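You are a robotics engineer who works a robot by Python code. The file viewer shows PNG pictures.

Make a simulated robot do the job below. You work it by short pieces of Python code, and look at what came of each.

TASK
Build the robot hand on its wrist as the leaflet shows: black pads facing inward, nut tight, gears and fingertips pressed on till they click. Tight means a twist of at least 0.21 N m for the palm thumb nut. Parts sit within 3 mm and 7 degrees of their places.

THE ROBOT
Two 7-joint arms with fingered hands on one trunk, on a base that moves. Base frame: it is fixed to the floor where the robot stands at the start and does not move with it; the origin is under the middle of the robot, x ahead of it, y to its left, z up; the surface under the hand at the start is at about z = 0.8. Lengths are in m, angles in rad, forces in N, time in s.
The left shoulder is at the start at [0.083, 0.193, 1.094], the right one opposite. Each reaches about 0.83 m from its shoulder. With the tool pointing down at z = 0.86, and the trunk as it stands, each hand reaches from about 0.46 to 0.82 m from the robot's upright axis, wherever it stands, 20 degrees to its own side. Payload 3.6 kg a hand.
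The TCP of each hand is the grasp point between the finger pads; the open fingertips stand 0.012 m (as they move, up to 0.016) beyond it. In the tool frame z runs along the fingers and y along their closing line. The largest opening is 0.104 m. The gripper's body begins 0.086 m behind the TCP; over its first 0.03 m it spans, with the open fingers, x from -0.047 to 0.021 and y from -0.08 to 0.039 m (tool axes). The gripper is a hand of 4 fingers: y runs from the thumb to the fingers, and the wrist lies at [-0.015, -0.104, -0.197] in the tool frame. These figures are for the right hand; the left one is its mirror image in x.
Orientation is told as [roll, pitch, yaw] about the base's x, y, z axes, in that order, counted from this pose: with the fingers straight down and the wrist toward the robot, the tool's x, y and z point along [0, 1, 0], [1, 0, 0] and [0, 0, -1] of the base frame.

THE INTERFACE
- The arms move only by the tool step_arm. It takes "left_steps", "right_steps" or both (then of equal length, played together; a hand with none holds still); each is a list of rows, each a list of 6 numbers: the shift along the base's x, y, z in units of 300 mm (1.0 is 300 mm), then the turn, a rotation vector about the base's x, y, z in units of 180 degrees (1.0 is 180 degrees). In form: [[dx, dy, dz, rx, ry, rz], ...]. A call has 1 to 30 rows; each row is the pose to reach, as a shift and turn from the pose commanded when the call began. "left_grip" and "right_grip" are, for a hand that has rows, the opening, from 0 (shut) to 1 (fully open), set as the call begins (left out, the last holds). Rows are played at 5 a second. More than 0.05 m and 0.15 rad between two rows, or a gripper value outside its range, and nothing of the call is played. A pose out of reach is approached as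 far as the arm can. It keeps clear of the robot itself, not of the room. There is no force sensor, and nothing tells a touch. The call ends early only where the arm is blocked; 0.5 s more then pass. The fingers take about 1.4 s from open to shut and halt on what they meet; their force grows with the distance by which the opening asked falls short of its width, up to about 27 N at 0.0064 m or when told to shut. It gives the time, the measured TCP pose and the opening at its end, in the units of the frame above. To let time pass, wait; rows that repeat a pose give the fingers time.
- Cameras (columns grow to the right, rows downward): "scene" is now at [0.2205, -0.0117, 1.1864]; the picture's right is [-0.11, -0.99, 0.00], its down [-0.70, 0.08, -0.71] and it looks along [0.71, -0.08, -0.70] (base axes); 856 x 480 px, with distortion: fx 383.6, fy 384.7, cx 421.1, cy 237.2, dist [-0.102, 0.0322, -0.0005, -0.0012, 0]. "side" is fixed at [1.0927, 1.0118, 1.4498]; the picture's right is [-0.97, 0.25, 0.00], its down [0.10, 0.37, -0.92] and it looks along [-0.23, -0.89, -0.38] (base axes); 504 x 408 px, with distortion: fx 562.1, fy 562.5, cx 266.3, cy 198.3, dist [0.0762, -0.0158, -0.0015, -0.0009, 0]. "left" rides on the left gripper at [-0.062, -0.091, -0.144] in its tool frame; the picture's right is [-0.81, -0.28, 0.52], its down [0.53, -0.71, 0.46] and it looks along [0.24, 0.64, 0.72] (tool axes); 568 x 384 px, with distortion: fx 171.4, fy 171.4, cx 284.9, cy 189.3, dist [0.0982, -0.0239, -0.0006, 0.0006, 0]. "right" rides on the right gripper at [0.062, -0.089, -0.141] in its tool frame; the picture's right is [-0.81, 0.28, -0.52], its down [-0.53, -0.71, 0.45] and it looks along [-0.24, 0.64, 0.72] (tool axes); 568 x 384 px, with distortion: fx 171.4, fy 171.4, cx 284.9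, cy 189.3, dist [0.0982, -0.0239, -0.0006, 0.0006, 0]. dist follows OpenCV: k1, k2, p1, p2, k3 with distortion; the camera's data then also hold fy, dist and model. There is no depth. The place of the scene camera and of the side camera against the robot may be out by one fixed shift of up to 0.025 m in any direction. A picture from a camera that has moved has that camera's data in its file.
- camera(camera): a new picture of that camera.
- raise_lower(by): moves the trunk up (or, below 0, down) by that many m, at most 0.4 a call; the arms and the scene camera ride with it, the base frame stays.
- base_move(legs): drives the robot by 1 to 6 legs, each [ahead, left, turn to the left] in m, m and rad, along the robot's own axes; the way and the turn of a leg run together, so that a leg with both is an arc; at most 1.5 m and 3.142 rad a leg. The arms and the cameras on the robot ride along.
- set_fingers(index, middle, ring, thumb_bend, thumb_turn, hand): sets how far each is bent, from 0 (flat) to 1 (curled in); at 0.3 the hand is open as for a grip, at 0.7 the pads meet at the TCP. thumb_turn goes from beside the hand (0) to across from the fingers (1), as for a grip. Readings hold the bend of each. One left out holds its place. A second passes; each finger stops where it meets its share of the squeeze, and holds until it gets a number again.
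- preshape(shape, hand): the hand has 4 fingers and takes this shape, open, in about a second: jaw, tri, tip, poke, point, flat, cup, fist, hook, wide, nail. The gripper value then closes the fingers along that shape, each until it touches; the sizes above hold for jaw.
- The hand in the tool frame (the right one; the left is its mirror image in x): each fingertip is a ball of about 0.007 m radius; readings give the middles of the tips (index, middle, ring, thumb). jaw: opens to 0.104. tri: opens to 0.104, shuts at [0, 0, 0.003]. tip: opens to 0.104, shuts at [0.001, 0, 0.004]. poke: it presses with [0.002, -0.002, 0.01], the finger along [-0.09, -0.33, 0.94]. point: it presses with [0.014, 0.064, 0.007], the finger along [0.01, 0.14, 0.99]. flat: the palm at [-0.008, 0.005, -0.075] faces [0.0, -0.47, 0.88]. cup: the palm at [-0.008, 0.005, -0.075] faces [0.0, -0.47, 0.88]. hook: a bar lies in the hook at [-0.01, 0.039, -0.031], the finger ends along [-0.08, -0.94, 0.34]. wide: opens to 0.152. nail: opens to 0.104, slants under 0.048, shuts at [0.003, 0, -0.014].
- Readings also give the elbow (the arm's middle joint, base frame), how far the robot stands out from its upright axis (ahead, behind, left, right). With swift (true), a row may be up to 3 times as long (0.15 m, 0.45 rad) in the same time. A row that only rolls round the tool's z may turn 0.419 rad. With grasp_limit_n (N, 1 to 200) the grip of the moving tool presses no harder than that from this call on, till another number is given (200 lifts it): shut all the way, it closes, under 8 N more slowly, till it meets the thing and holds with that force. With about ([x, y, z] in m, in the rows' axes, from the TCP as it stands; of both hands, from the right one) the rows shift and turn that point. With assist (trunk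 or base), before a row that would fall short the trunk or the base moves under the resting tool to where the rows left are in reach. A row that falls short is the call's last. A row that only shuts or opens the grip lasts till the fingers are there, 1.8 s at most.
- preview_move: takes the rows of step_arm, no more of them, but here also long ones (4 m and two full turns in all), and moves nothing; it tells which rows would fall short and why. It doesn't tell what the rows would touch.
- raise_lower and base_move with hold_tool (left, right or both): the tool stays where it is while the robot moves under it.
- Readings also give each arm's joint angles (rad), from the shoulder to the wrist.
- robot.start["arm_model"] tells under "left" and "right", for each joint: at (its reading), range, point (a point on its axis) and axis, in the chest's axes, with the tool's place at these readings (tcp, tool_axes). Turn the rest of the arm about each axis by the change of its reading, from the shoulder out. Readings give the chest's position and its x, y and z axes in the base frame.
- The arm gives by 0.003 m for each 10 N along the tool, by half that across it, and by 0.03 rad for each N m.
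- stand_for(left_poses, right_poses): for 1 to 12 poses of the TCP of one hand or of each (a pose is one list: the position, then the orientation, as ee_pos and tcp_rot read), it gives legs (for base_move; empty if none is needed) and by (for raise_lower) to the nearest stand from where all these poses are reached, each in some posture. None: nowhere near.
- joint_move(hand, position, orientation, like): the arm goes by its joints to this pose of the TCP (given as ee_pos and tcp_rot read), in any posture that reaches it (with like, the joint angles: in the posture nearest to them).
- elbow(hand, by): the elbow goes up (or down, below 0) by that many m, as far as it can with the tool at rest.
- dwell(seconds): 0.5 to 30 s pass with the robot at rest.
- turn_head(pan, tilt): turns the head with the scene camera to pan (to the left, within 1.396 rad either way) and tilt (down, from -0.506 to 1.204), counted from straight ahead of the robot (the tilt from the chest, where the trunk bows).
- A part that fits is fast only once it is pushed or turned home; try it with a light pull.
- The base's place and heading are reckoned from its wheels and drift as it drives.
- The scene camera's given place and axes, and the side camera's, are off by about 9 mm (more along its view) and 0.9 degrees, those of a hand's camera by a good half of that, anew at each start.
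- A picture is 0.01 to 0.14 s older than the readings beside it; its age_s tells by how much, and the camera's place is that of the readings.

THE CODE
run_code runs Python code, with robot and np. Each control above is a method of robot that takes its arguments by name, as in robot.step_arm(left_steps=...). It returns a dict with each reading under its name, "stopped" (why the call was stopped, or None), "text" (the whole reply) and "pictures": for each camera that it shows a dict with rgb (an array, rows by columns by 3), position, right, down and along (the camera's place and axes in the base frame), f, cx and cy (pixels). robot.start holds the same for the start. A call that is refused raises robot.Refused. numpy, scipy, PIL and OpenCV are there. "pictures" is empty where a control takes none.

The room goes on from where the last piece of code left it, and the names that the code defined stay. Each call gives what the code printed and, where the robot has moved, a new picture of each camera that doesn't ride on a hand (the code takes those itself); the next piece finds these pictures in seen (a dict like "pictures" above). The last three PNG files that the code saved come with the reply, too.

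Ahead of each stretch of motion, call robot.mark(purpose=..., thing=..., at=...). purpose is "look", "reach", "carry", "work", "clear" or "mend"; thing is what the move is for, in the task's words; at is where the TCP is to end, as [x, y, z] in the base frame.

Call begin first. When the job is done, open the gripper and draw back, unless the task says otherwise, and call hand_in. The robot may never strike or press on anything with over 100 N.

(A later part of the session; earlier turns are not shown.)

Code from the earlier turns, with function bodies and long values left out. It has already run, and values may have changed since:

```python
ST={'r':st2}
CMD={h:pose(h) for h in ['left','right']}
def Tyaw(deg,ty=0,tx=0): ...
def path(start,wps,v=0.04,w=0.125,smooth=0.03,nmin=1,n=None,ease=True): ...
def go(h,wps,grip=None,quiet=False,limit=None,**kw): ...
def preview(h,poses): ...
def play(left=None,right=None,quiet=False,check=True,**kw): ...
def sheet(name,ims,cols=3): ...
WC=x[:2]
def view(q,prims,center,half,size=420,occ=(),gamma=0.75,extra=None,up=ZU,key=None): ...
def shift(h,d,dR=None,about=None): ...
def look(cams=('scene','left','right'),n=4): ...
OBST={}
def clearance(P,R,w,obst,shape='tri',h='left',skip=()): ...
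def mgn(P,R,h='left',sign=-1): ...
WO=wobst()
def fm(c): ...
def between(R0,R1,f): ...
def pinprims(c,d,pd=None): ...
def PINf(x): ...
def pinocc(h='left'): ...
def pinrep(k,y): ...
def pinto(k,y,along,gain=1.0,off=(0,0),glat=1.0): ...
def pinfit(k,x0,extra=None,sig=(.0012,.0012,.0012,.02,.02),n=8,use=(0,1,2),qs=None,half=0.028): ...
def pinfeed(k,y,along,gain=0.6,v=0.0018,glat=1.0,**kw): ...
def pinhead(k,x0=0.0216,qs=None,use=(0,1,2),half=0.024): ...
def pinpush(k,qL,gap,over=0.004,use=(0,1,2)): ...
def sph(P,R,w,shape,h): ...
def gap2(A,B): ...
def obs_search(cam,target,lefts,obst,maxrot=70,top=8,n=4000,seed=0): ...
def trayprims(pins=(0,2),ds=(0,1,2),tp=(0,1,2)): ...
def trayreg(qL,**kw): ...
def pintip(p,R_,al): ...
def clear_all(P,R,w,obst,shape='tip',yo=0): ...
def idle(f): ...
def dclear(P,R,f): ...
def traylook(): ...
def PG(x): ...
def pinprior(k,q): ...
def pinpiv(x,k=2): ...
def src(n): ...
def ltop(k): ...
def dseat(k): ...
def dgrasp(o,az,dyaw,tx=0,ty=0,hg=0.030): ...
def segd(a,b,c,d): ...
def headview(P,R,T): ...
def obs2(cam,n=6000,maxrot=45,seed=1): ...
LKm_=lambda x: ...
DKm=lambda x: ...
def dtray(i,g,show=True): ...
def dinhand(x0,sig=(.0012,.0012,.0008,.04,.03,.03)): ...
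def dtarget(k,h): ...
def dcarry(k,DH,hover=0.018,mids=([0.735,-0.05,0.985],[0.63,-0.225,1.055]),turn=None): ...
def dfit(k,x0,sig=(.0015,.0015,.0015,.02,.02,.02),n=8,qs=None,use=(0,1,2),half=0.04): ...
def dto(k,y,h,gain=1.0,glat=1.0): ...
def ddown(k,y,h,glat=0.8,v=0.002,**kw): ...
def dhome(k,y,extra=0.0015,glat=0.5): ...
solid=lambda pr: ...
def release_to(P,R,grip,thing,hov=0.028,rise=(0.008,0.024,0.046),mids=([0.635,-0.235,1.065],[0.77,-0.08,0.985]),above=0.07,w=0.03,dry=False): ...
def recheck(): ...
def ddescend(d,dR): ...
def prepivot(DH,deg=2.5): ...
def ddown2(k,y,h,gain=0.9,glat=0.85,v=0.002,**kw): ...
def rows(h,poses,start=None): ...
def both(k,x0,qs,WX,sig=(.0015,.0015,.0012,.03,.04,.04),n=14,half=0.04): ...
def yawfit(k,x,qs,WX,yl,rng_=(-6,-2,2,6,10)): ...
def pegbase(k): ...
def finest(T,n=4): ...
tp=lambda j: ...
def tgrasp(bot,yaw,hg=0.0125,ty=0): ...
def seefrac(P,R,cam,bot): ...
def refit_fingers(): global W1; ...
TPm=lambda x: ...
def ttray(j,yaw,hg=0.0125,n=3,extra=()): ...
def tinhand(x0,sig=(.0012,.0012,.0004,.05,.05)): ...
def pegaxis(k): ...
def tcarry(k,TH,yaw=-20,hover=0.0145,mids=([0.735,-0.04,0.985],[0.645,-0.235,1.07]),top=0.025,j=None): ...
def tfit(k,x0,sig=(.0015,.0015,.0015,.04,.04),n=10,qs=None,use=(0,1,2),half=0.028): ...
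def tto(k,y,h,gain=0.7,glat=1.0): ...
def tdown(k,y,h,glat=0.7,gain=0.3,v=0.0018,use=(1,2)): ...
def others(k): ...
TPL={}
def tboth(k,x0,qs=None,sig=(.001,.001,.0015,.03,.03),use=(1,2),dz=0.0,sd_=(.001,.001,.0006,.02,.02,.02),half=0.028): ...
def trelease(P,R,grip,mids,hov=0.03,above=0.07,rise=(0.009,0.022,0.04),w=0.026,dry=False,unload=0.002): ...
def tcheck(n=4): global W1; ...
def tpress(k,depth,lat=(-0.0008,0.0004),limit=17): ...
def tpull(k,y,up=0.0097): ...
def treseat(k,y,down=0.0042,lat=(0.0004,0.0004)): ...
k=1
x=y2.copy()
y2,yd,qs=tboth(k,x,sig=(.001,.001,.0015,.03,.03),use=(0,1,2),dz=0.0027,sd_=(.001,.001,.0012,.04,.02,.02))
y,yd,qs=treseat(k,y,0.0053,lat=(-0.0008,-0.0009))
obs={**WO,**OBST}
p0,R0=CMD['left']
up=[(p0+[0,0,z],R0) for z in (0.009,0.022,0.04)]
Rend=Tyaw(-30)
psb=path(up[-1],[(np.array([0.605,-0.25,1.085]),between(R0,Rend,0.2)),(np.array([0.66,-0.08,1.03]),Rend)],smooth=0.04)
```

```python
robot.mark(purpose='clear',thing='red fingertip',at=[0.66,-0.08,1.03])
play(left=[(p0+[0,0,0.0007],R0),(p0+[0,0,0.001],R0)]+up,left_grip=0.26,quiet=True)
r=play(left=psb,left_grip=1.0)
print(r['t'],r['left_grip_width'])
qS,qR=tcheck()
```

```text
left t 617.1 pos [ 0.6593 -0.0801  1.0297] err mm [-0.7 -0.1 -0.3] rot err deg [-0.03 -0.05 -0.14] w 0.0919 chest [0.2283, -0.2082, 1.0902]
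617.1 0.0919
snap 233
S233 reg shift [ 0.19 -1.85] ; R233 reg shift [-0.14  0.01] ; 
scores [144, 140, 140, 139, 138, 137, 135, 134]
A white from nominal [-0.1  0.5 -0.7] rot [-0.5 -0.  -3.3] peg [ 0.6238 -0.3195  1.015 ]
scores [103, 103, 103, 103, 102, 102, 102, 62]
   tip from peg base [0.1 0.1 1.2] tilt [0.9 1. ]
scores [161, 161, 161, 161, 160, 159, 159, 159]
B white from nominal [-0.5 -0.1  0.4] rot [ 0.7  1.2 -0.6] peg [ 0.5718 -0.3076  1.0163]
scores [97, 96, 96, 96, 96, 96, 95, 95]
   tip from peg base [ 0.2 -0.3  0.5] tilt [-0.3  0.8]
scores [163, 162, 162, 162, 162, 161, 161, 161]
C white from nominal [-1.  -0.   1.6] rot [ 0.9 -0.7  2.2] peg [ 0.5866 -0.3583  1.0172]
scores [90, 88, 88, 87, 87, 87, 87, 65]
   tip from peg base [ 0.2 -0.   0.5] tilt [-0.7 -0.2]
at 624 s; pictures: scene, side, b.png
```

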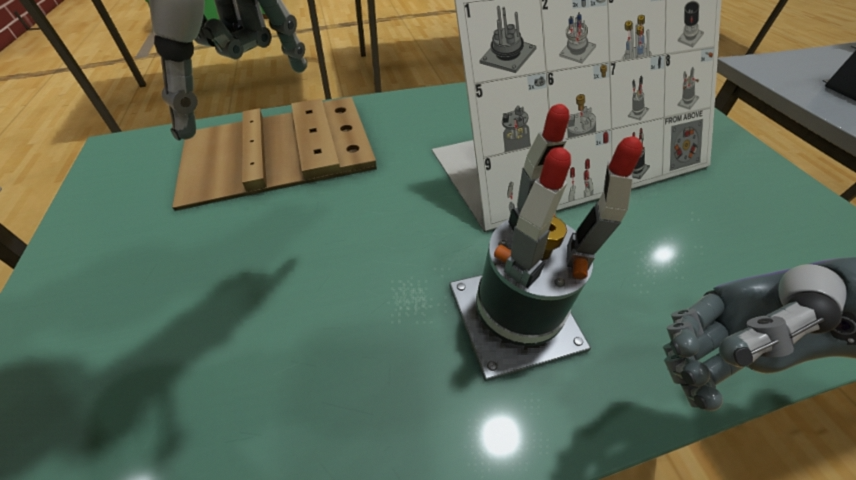

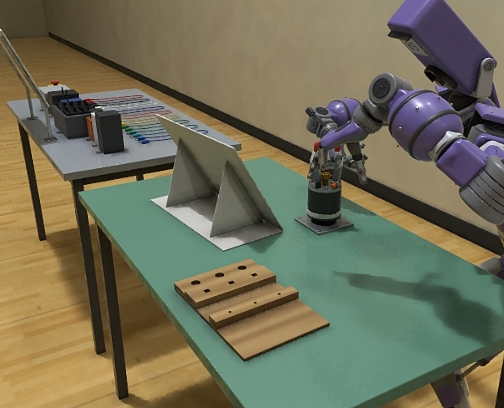

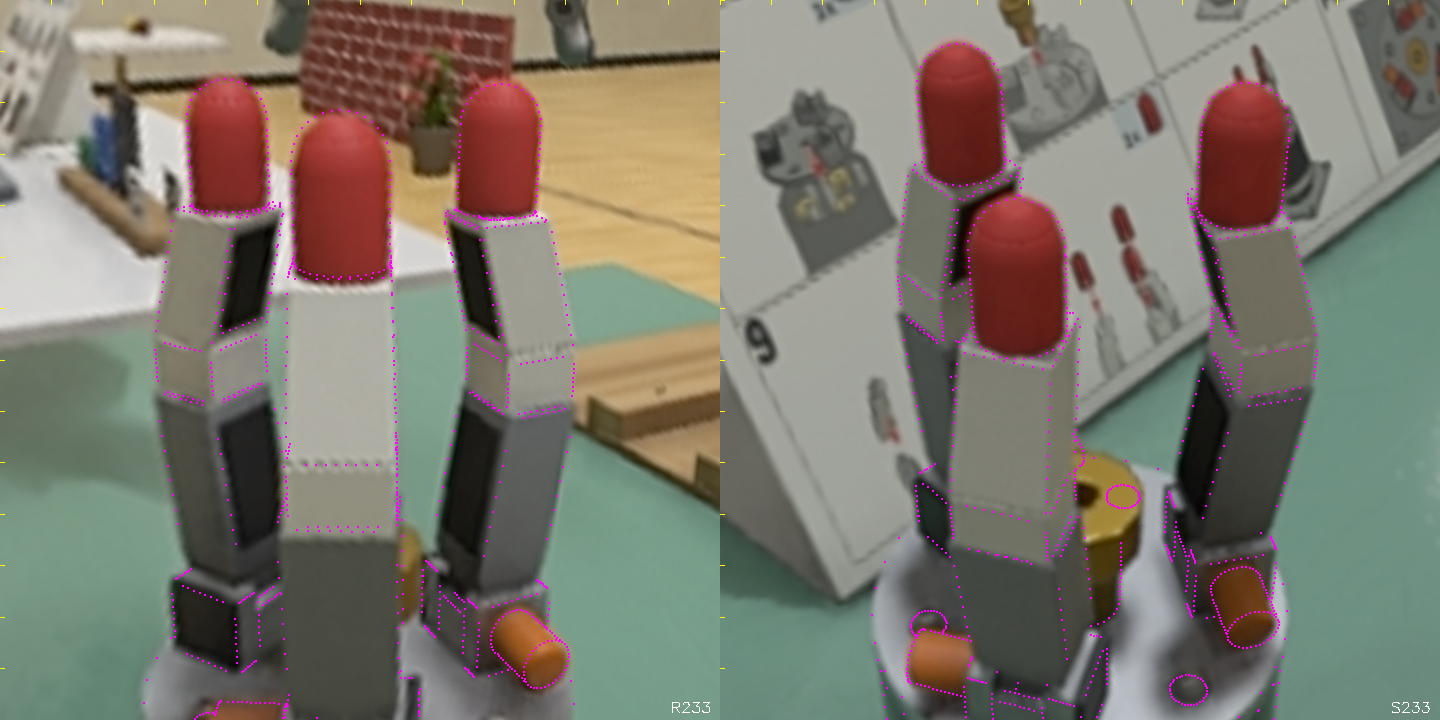

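```python
try:
    sheet('a.png',[view(qR,[],np.r_[WC,0.92],0.14,size=760,gamma=0.7),view(qS,[],np.r_[WC,0.91],0.13,size=760,gamma=0.7)],2)
except Exception as e: print('err',e)
from PIL import Image
ims=[robot.camera(camera='scene')['pictures']['scene']['rgb'].astype(float) for _ in range(3)]
im=np.mean(ims,0).astype(np.uint8)
Image.fromarray(im[0:260,440:740]).resize((1500,1300),Image.LANCZOS).save('c.png')
pr,Rr=CMD['right']
obs={**WO,**OBST}
for tgt in ([0.42,-0.50,1.0],[0.43,-0.52,0.99]):
    psr=path(CMD['right'],[(np.array(tgt),Rr)])
    print(len(psr),[fm(clearance(P_,R_,0.104,obs,'jaw','right')) for P_,R_ in [CMD['right']]+psr])
    print(preview('right',psr)['text'])
```

```text
5 ['52.8pam0', '65.2pam0', '90.2piC0', '109.1tae2', '113.5tae2', '116.9tae2']
every row is in reach
right fingertips at the last pose, as now bent (base frame): [[0.428, -0.489, 0.993], [0.414, -0.495, 0.985], [0.404, -0.503, 0.976], [0.416, -0.503, 1.011]]
5 ['52.8pam0', '65.0pam0', '90.9piC0', '102.9tae2', '106.5tae2', '109.2tae2']
every row is in reach
right fingertips at the last pose, as now bent (base frame): [[0.438, -0.509, 0.983], [0.424, -0.515, 0.975], [0.414, -0.523, 0.966], [0.426, -0.523, 1.001]]
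at 630 s; pictures: scene, side, a.png, c.png
```

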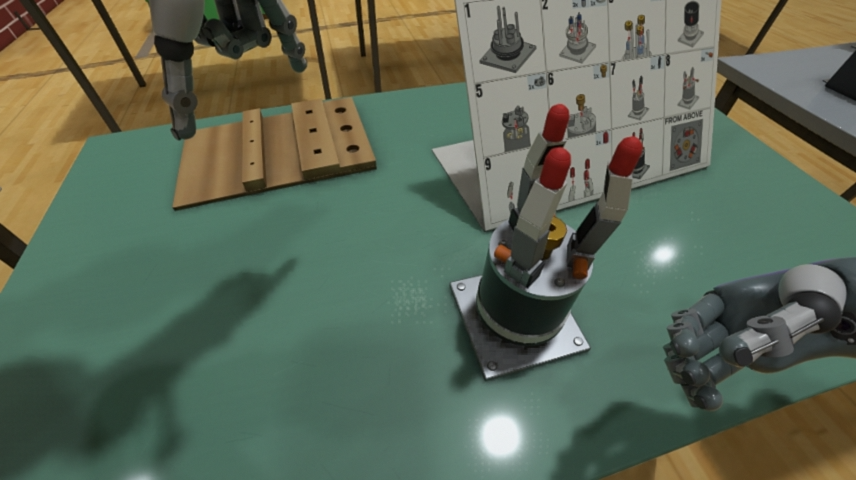

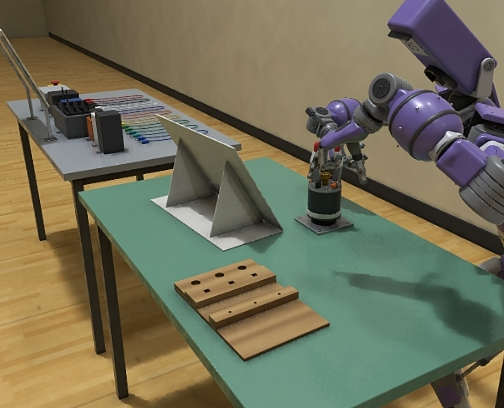

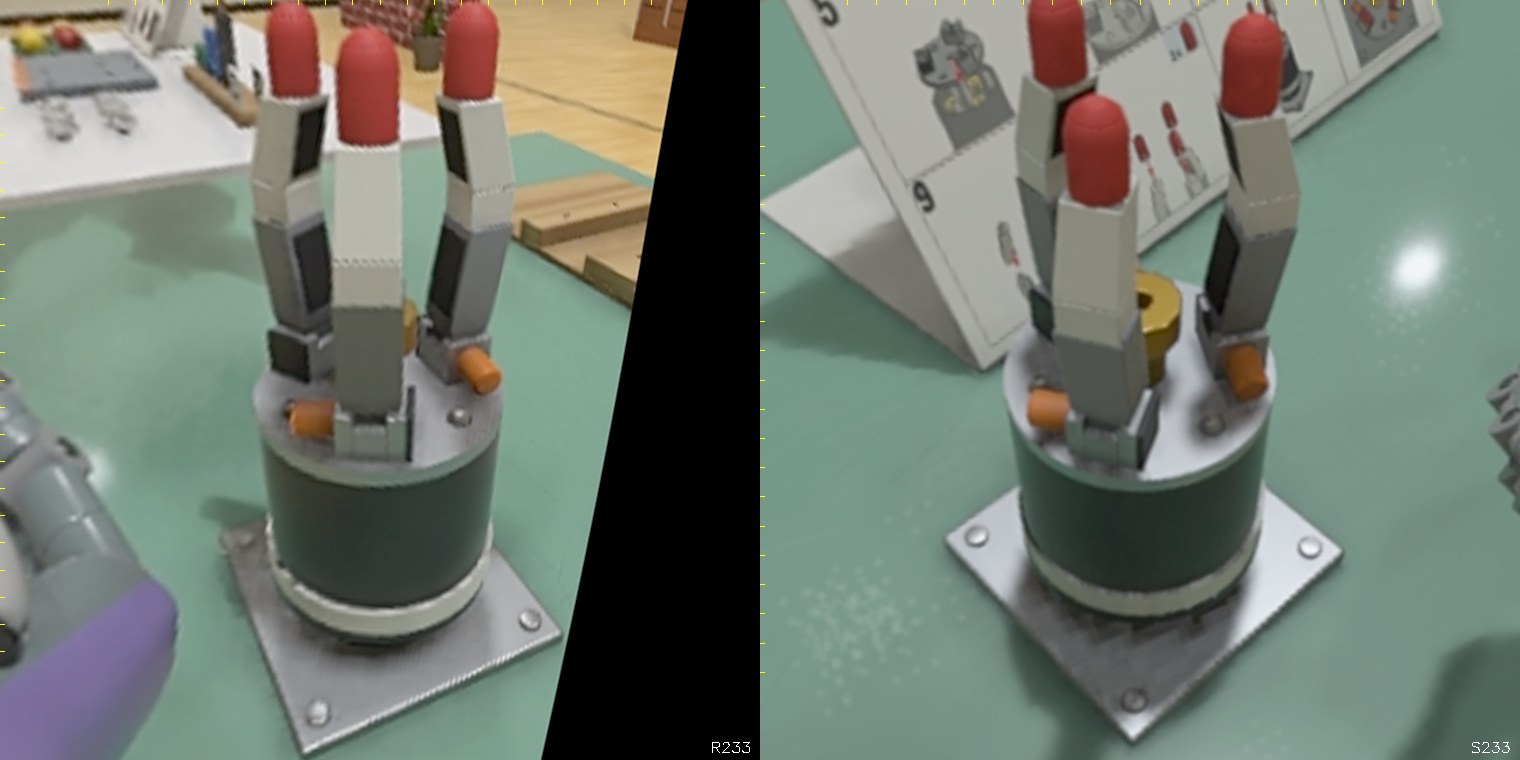

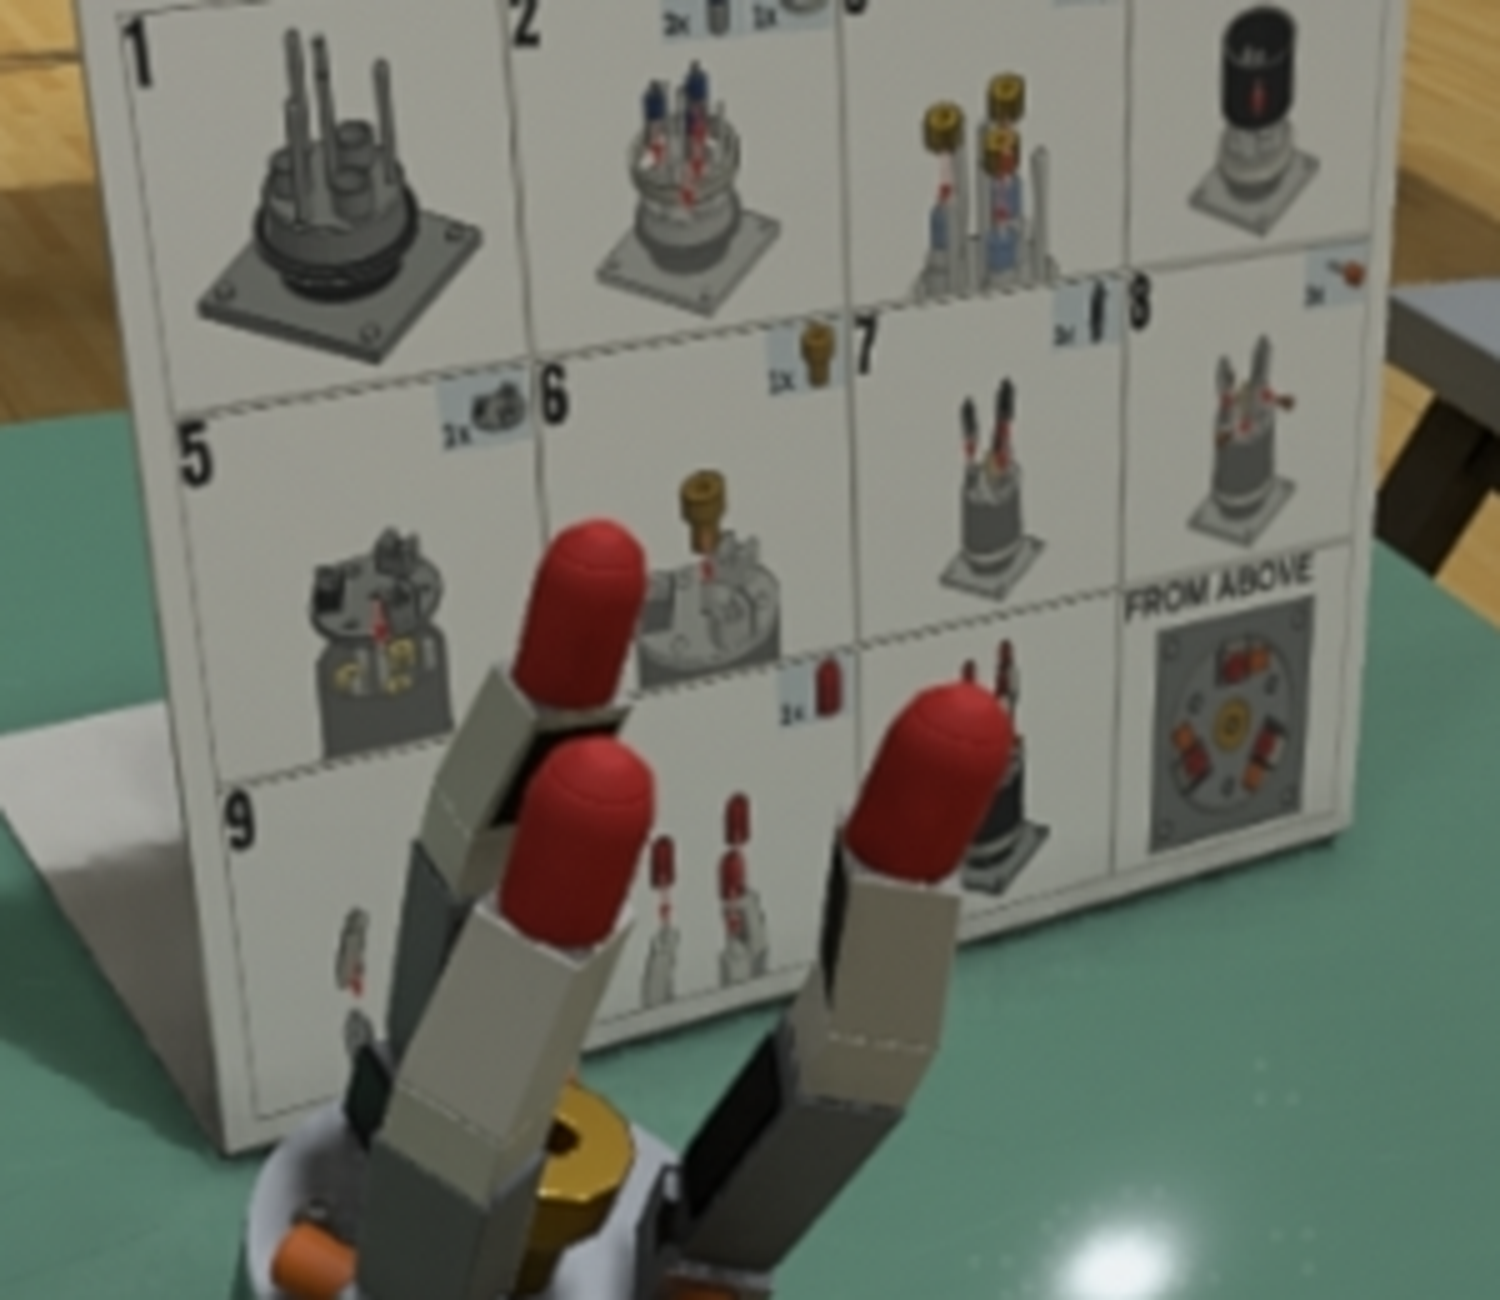

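```python
robot.mark(purpose='clear',thing='robot hand',at=[0.43,-0.51,1.0])
r=go('right',[(np.array([0.43,-0.51,1.0]),Rr)],grip=1.0,n=7)
print(r['t'],r['right_grip_width'],r['left_grip_width'],r['stopped'])
qS2,qR2=look(('scene','right'),n=3)
sheet('a.png',[view(qR2,[],np.r_[WC,0.925],0.145,size=700,gamma=0.7),view(qS2,[],np.r_[WC,0.92],0.14,size=700,gamma=0.7)],2)
```

```text
right t 633.9 pos [ 0.4291 -0.5099  0.9994] err mm [-0.9  0.1 -0.6] rot err deg [-0.23  0.28 -0.17] w 0.1026 chest [0.2284, -0.2083, 1.0902]
633.9 0.1026 0.0919 None
snap 234
at 639 s; pictures: scene, side, a.png
```

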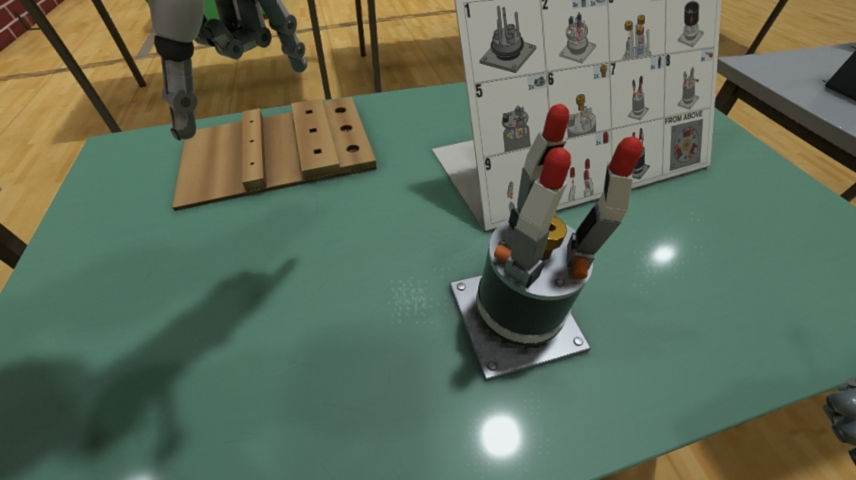

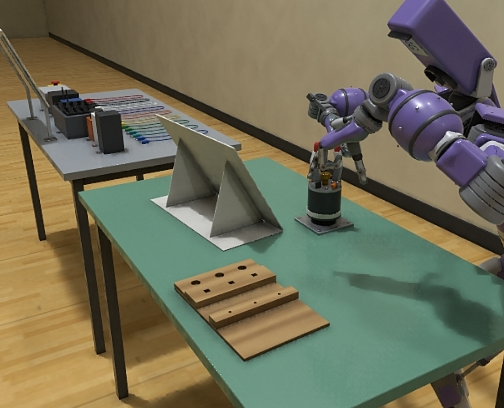

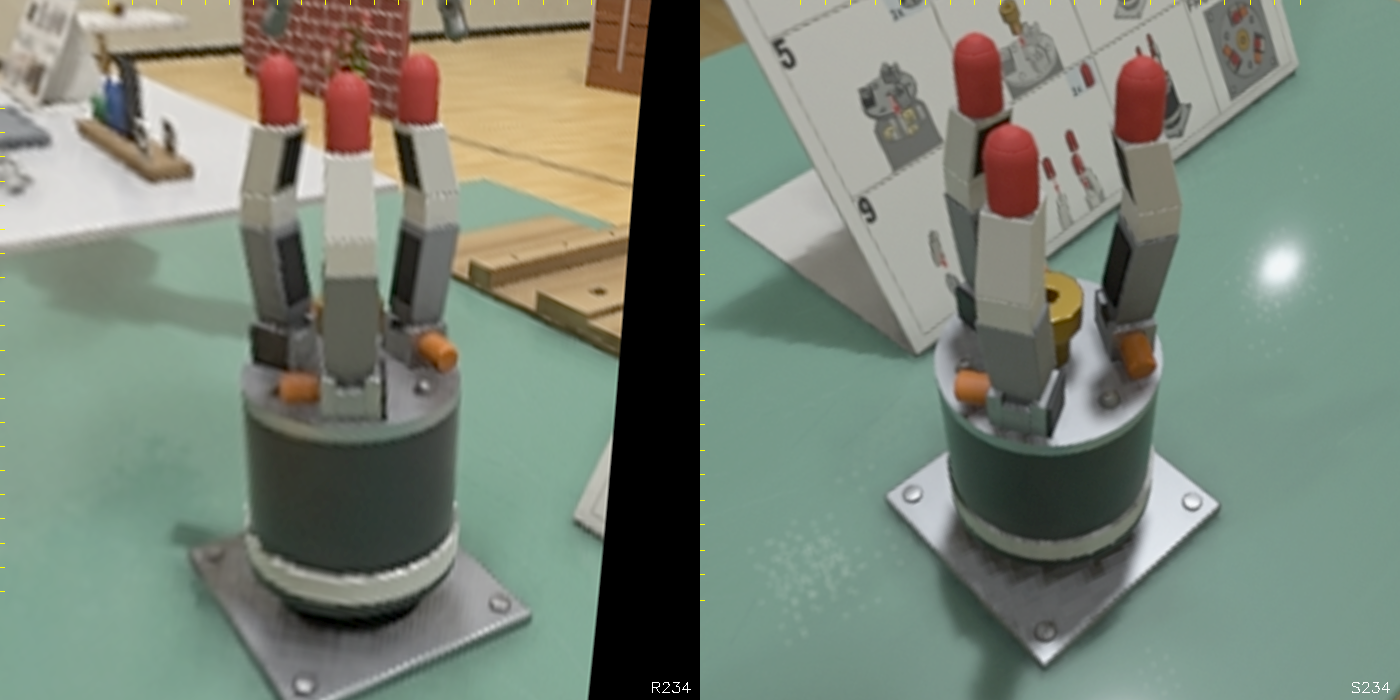

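Request:
hand_in()

```text
Handed in.
```

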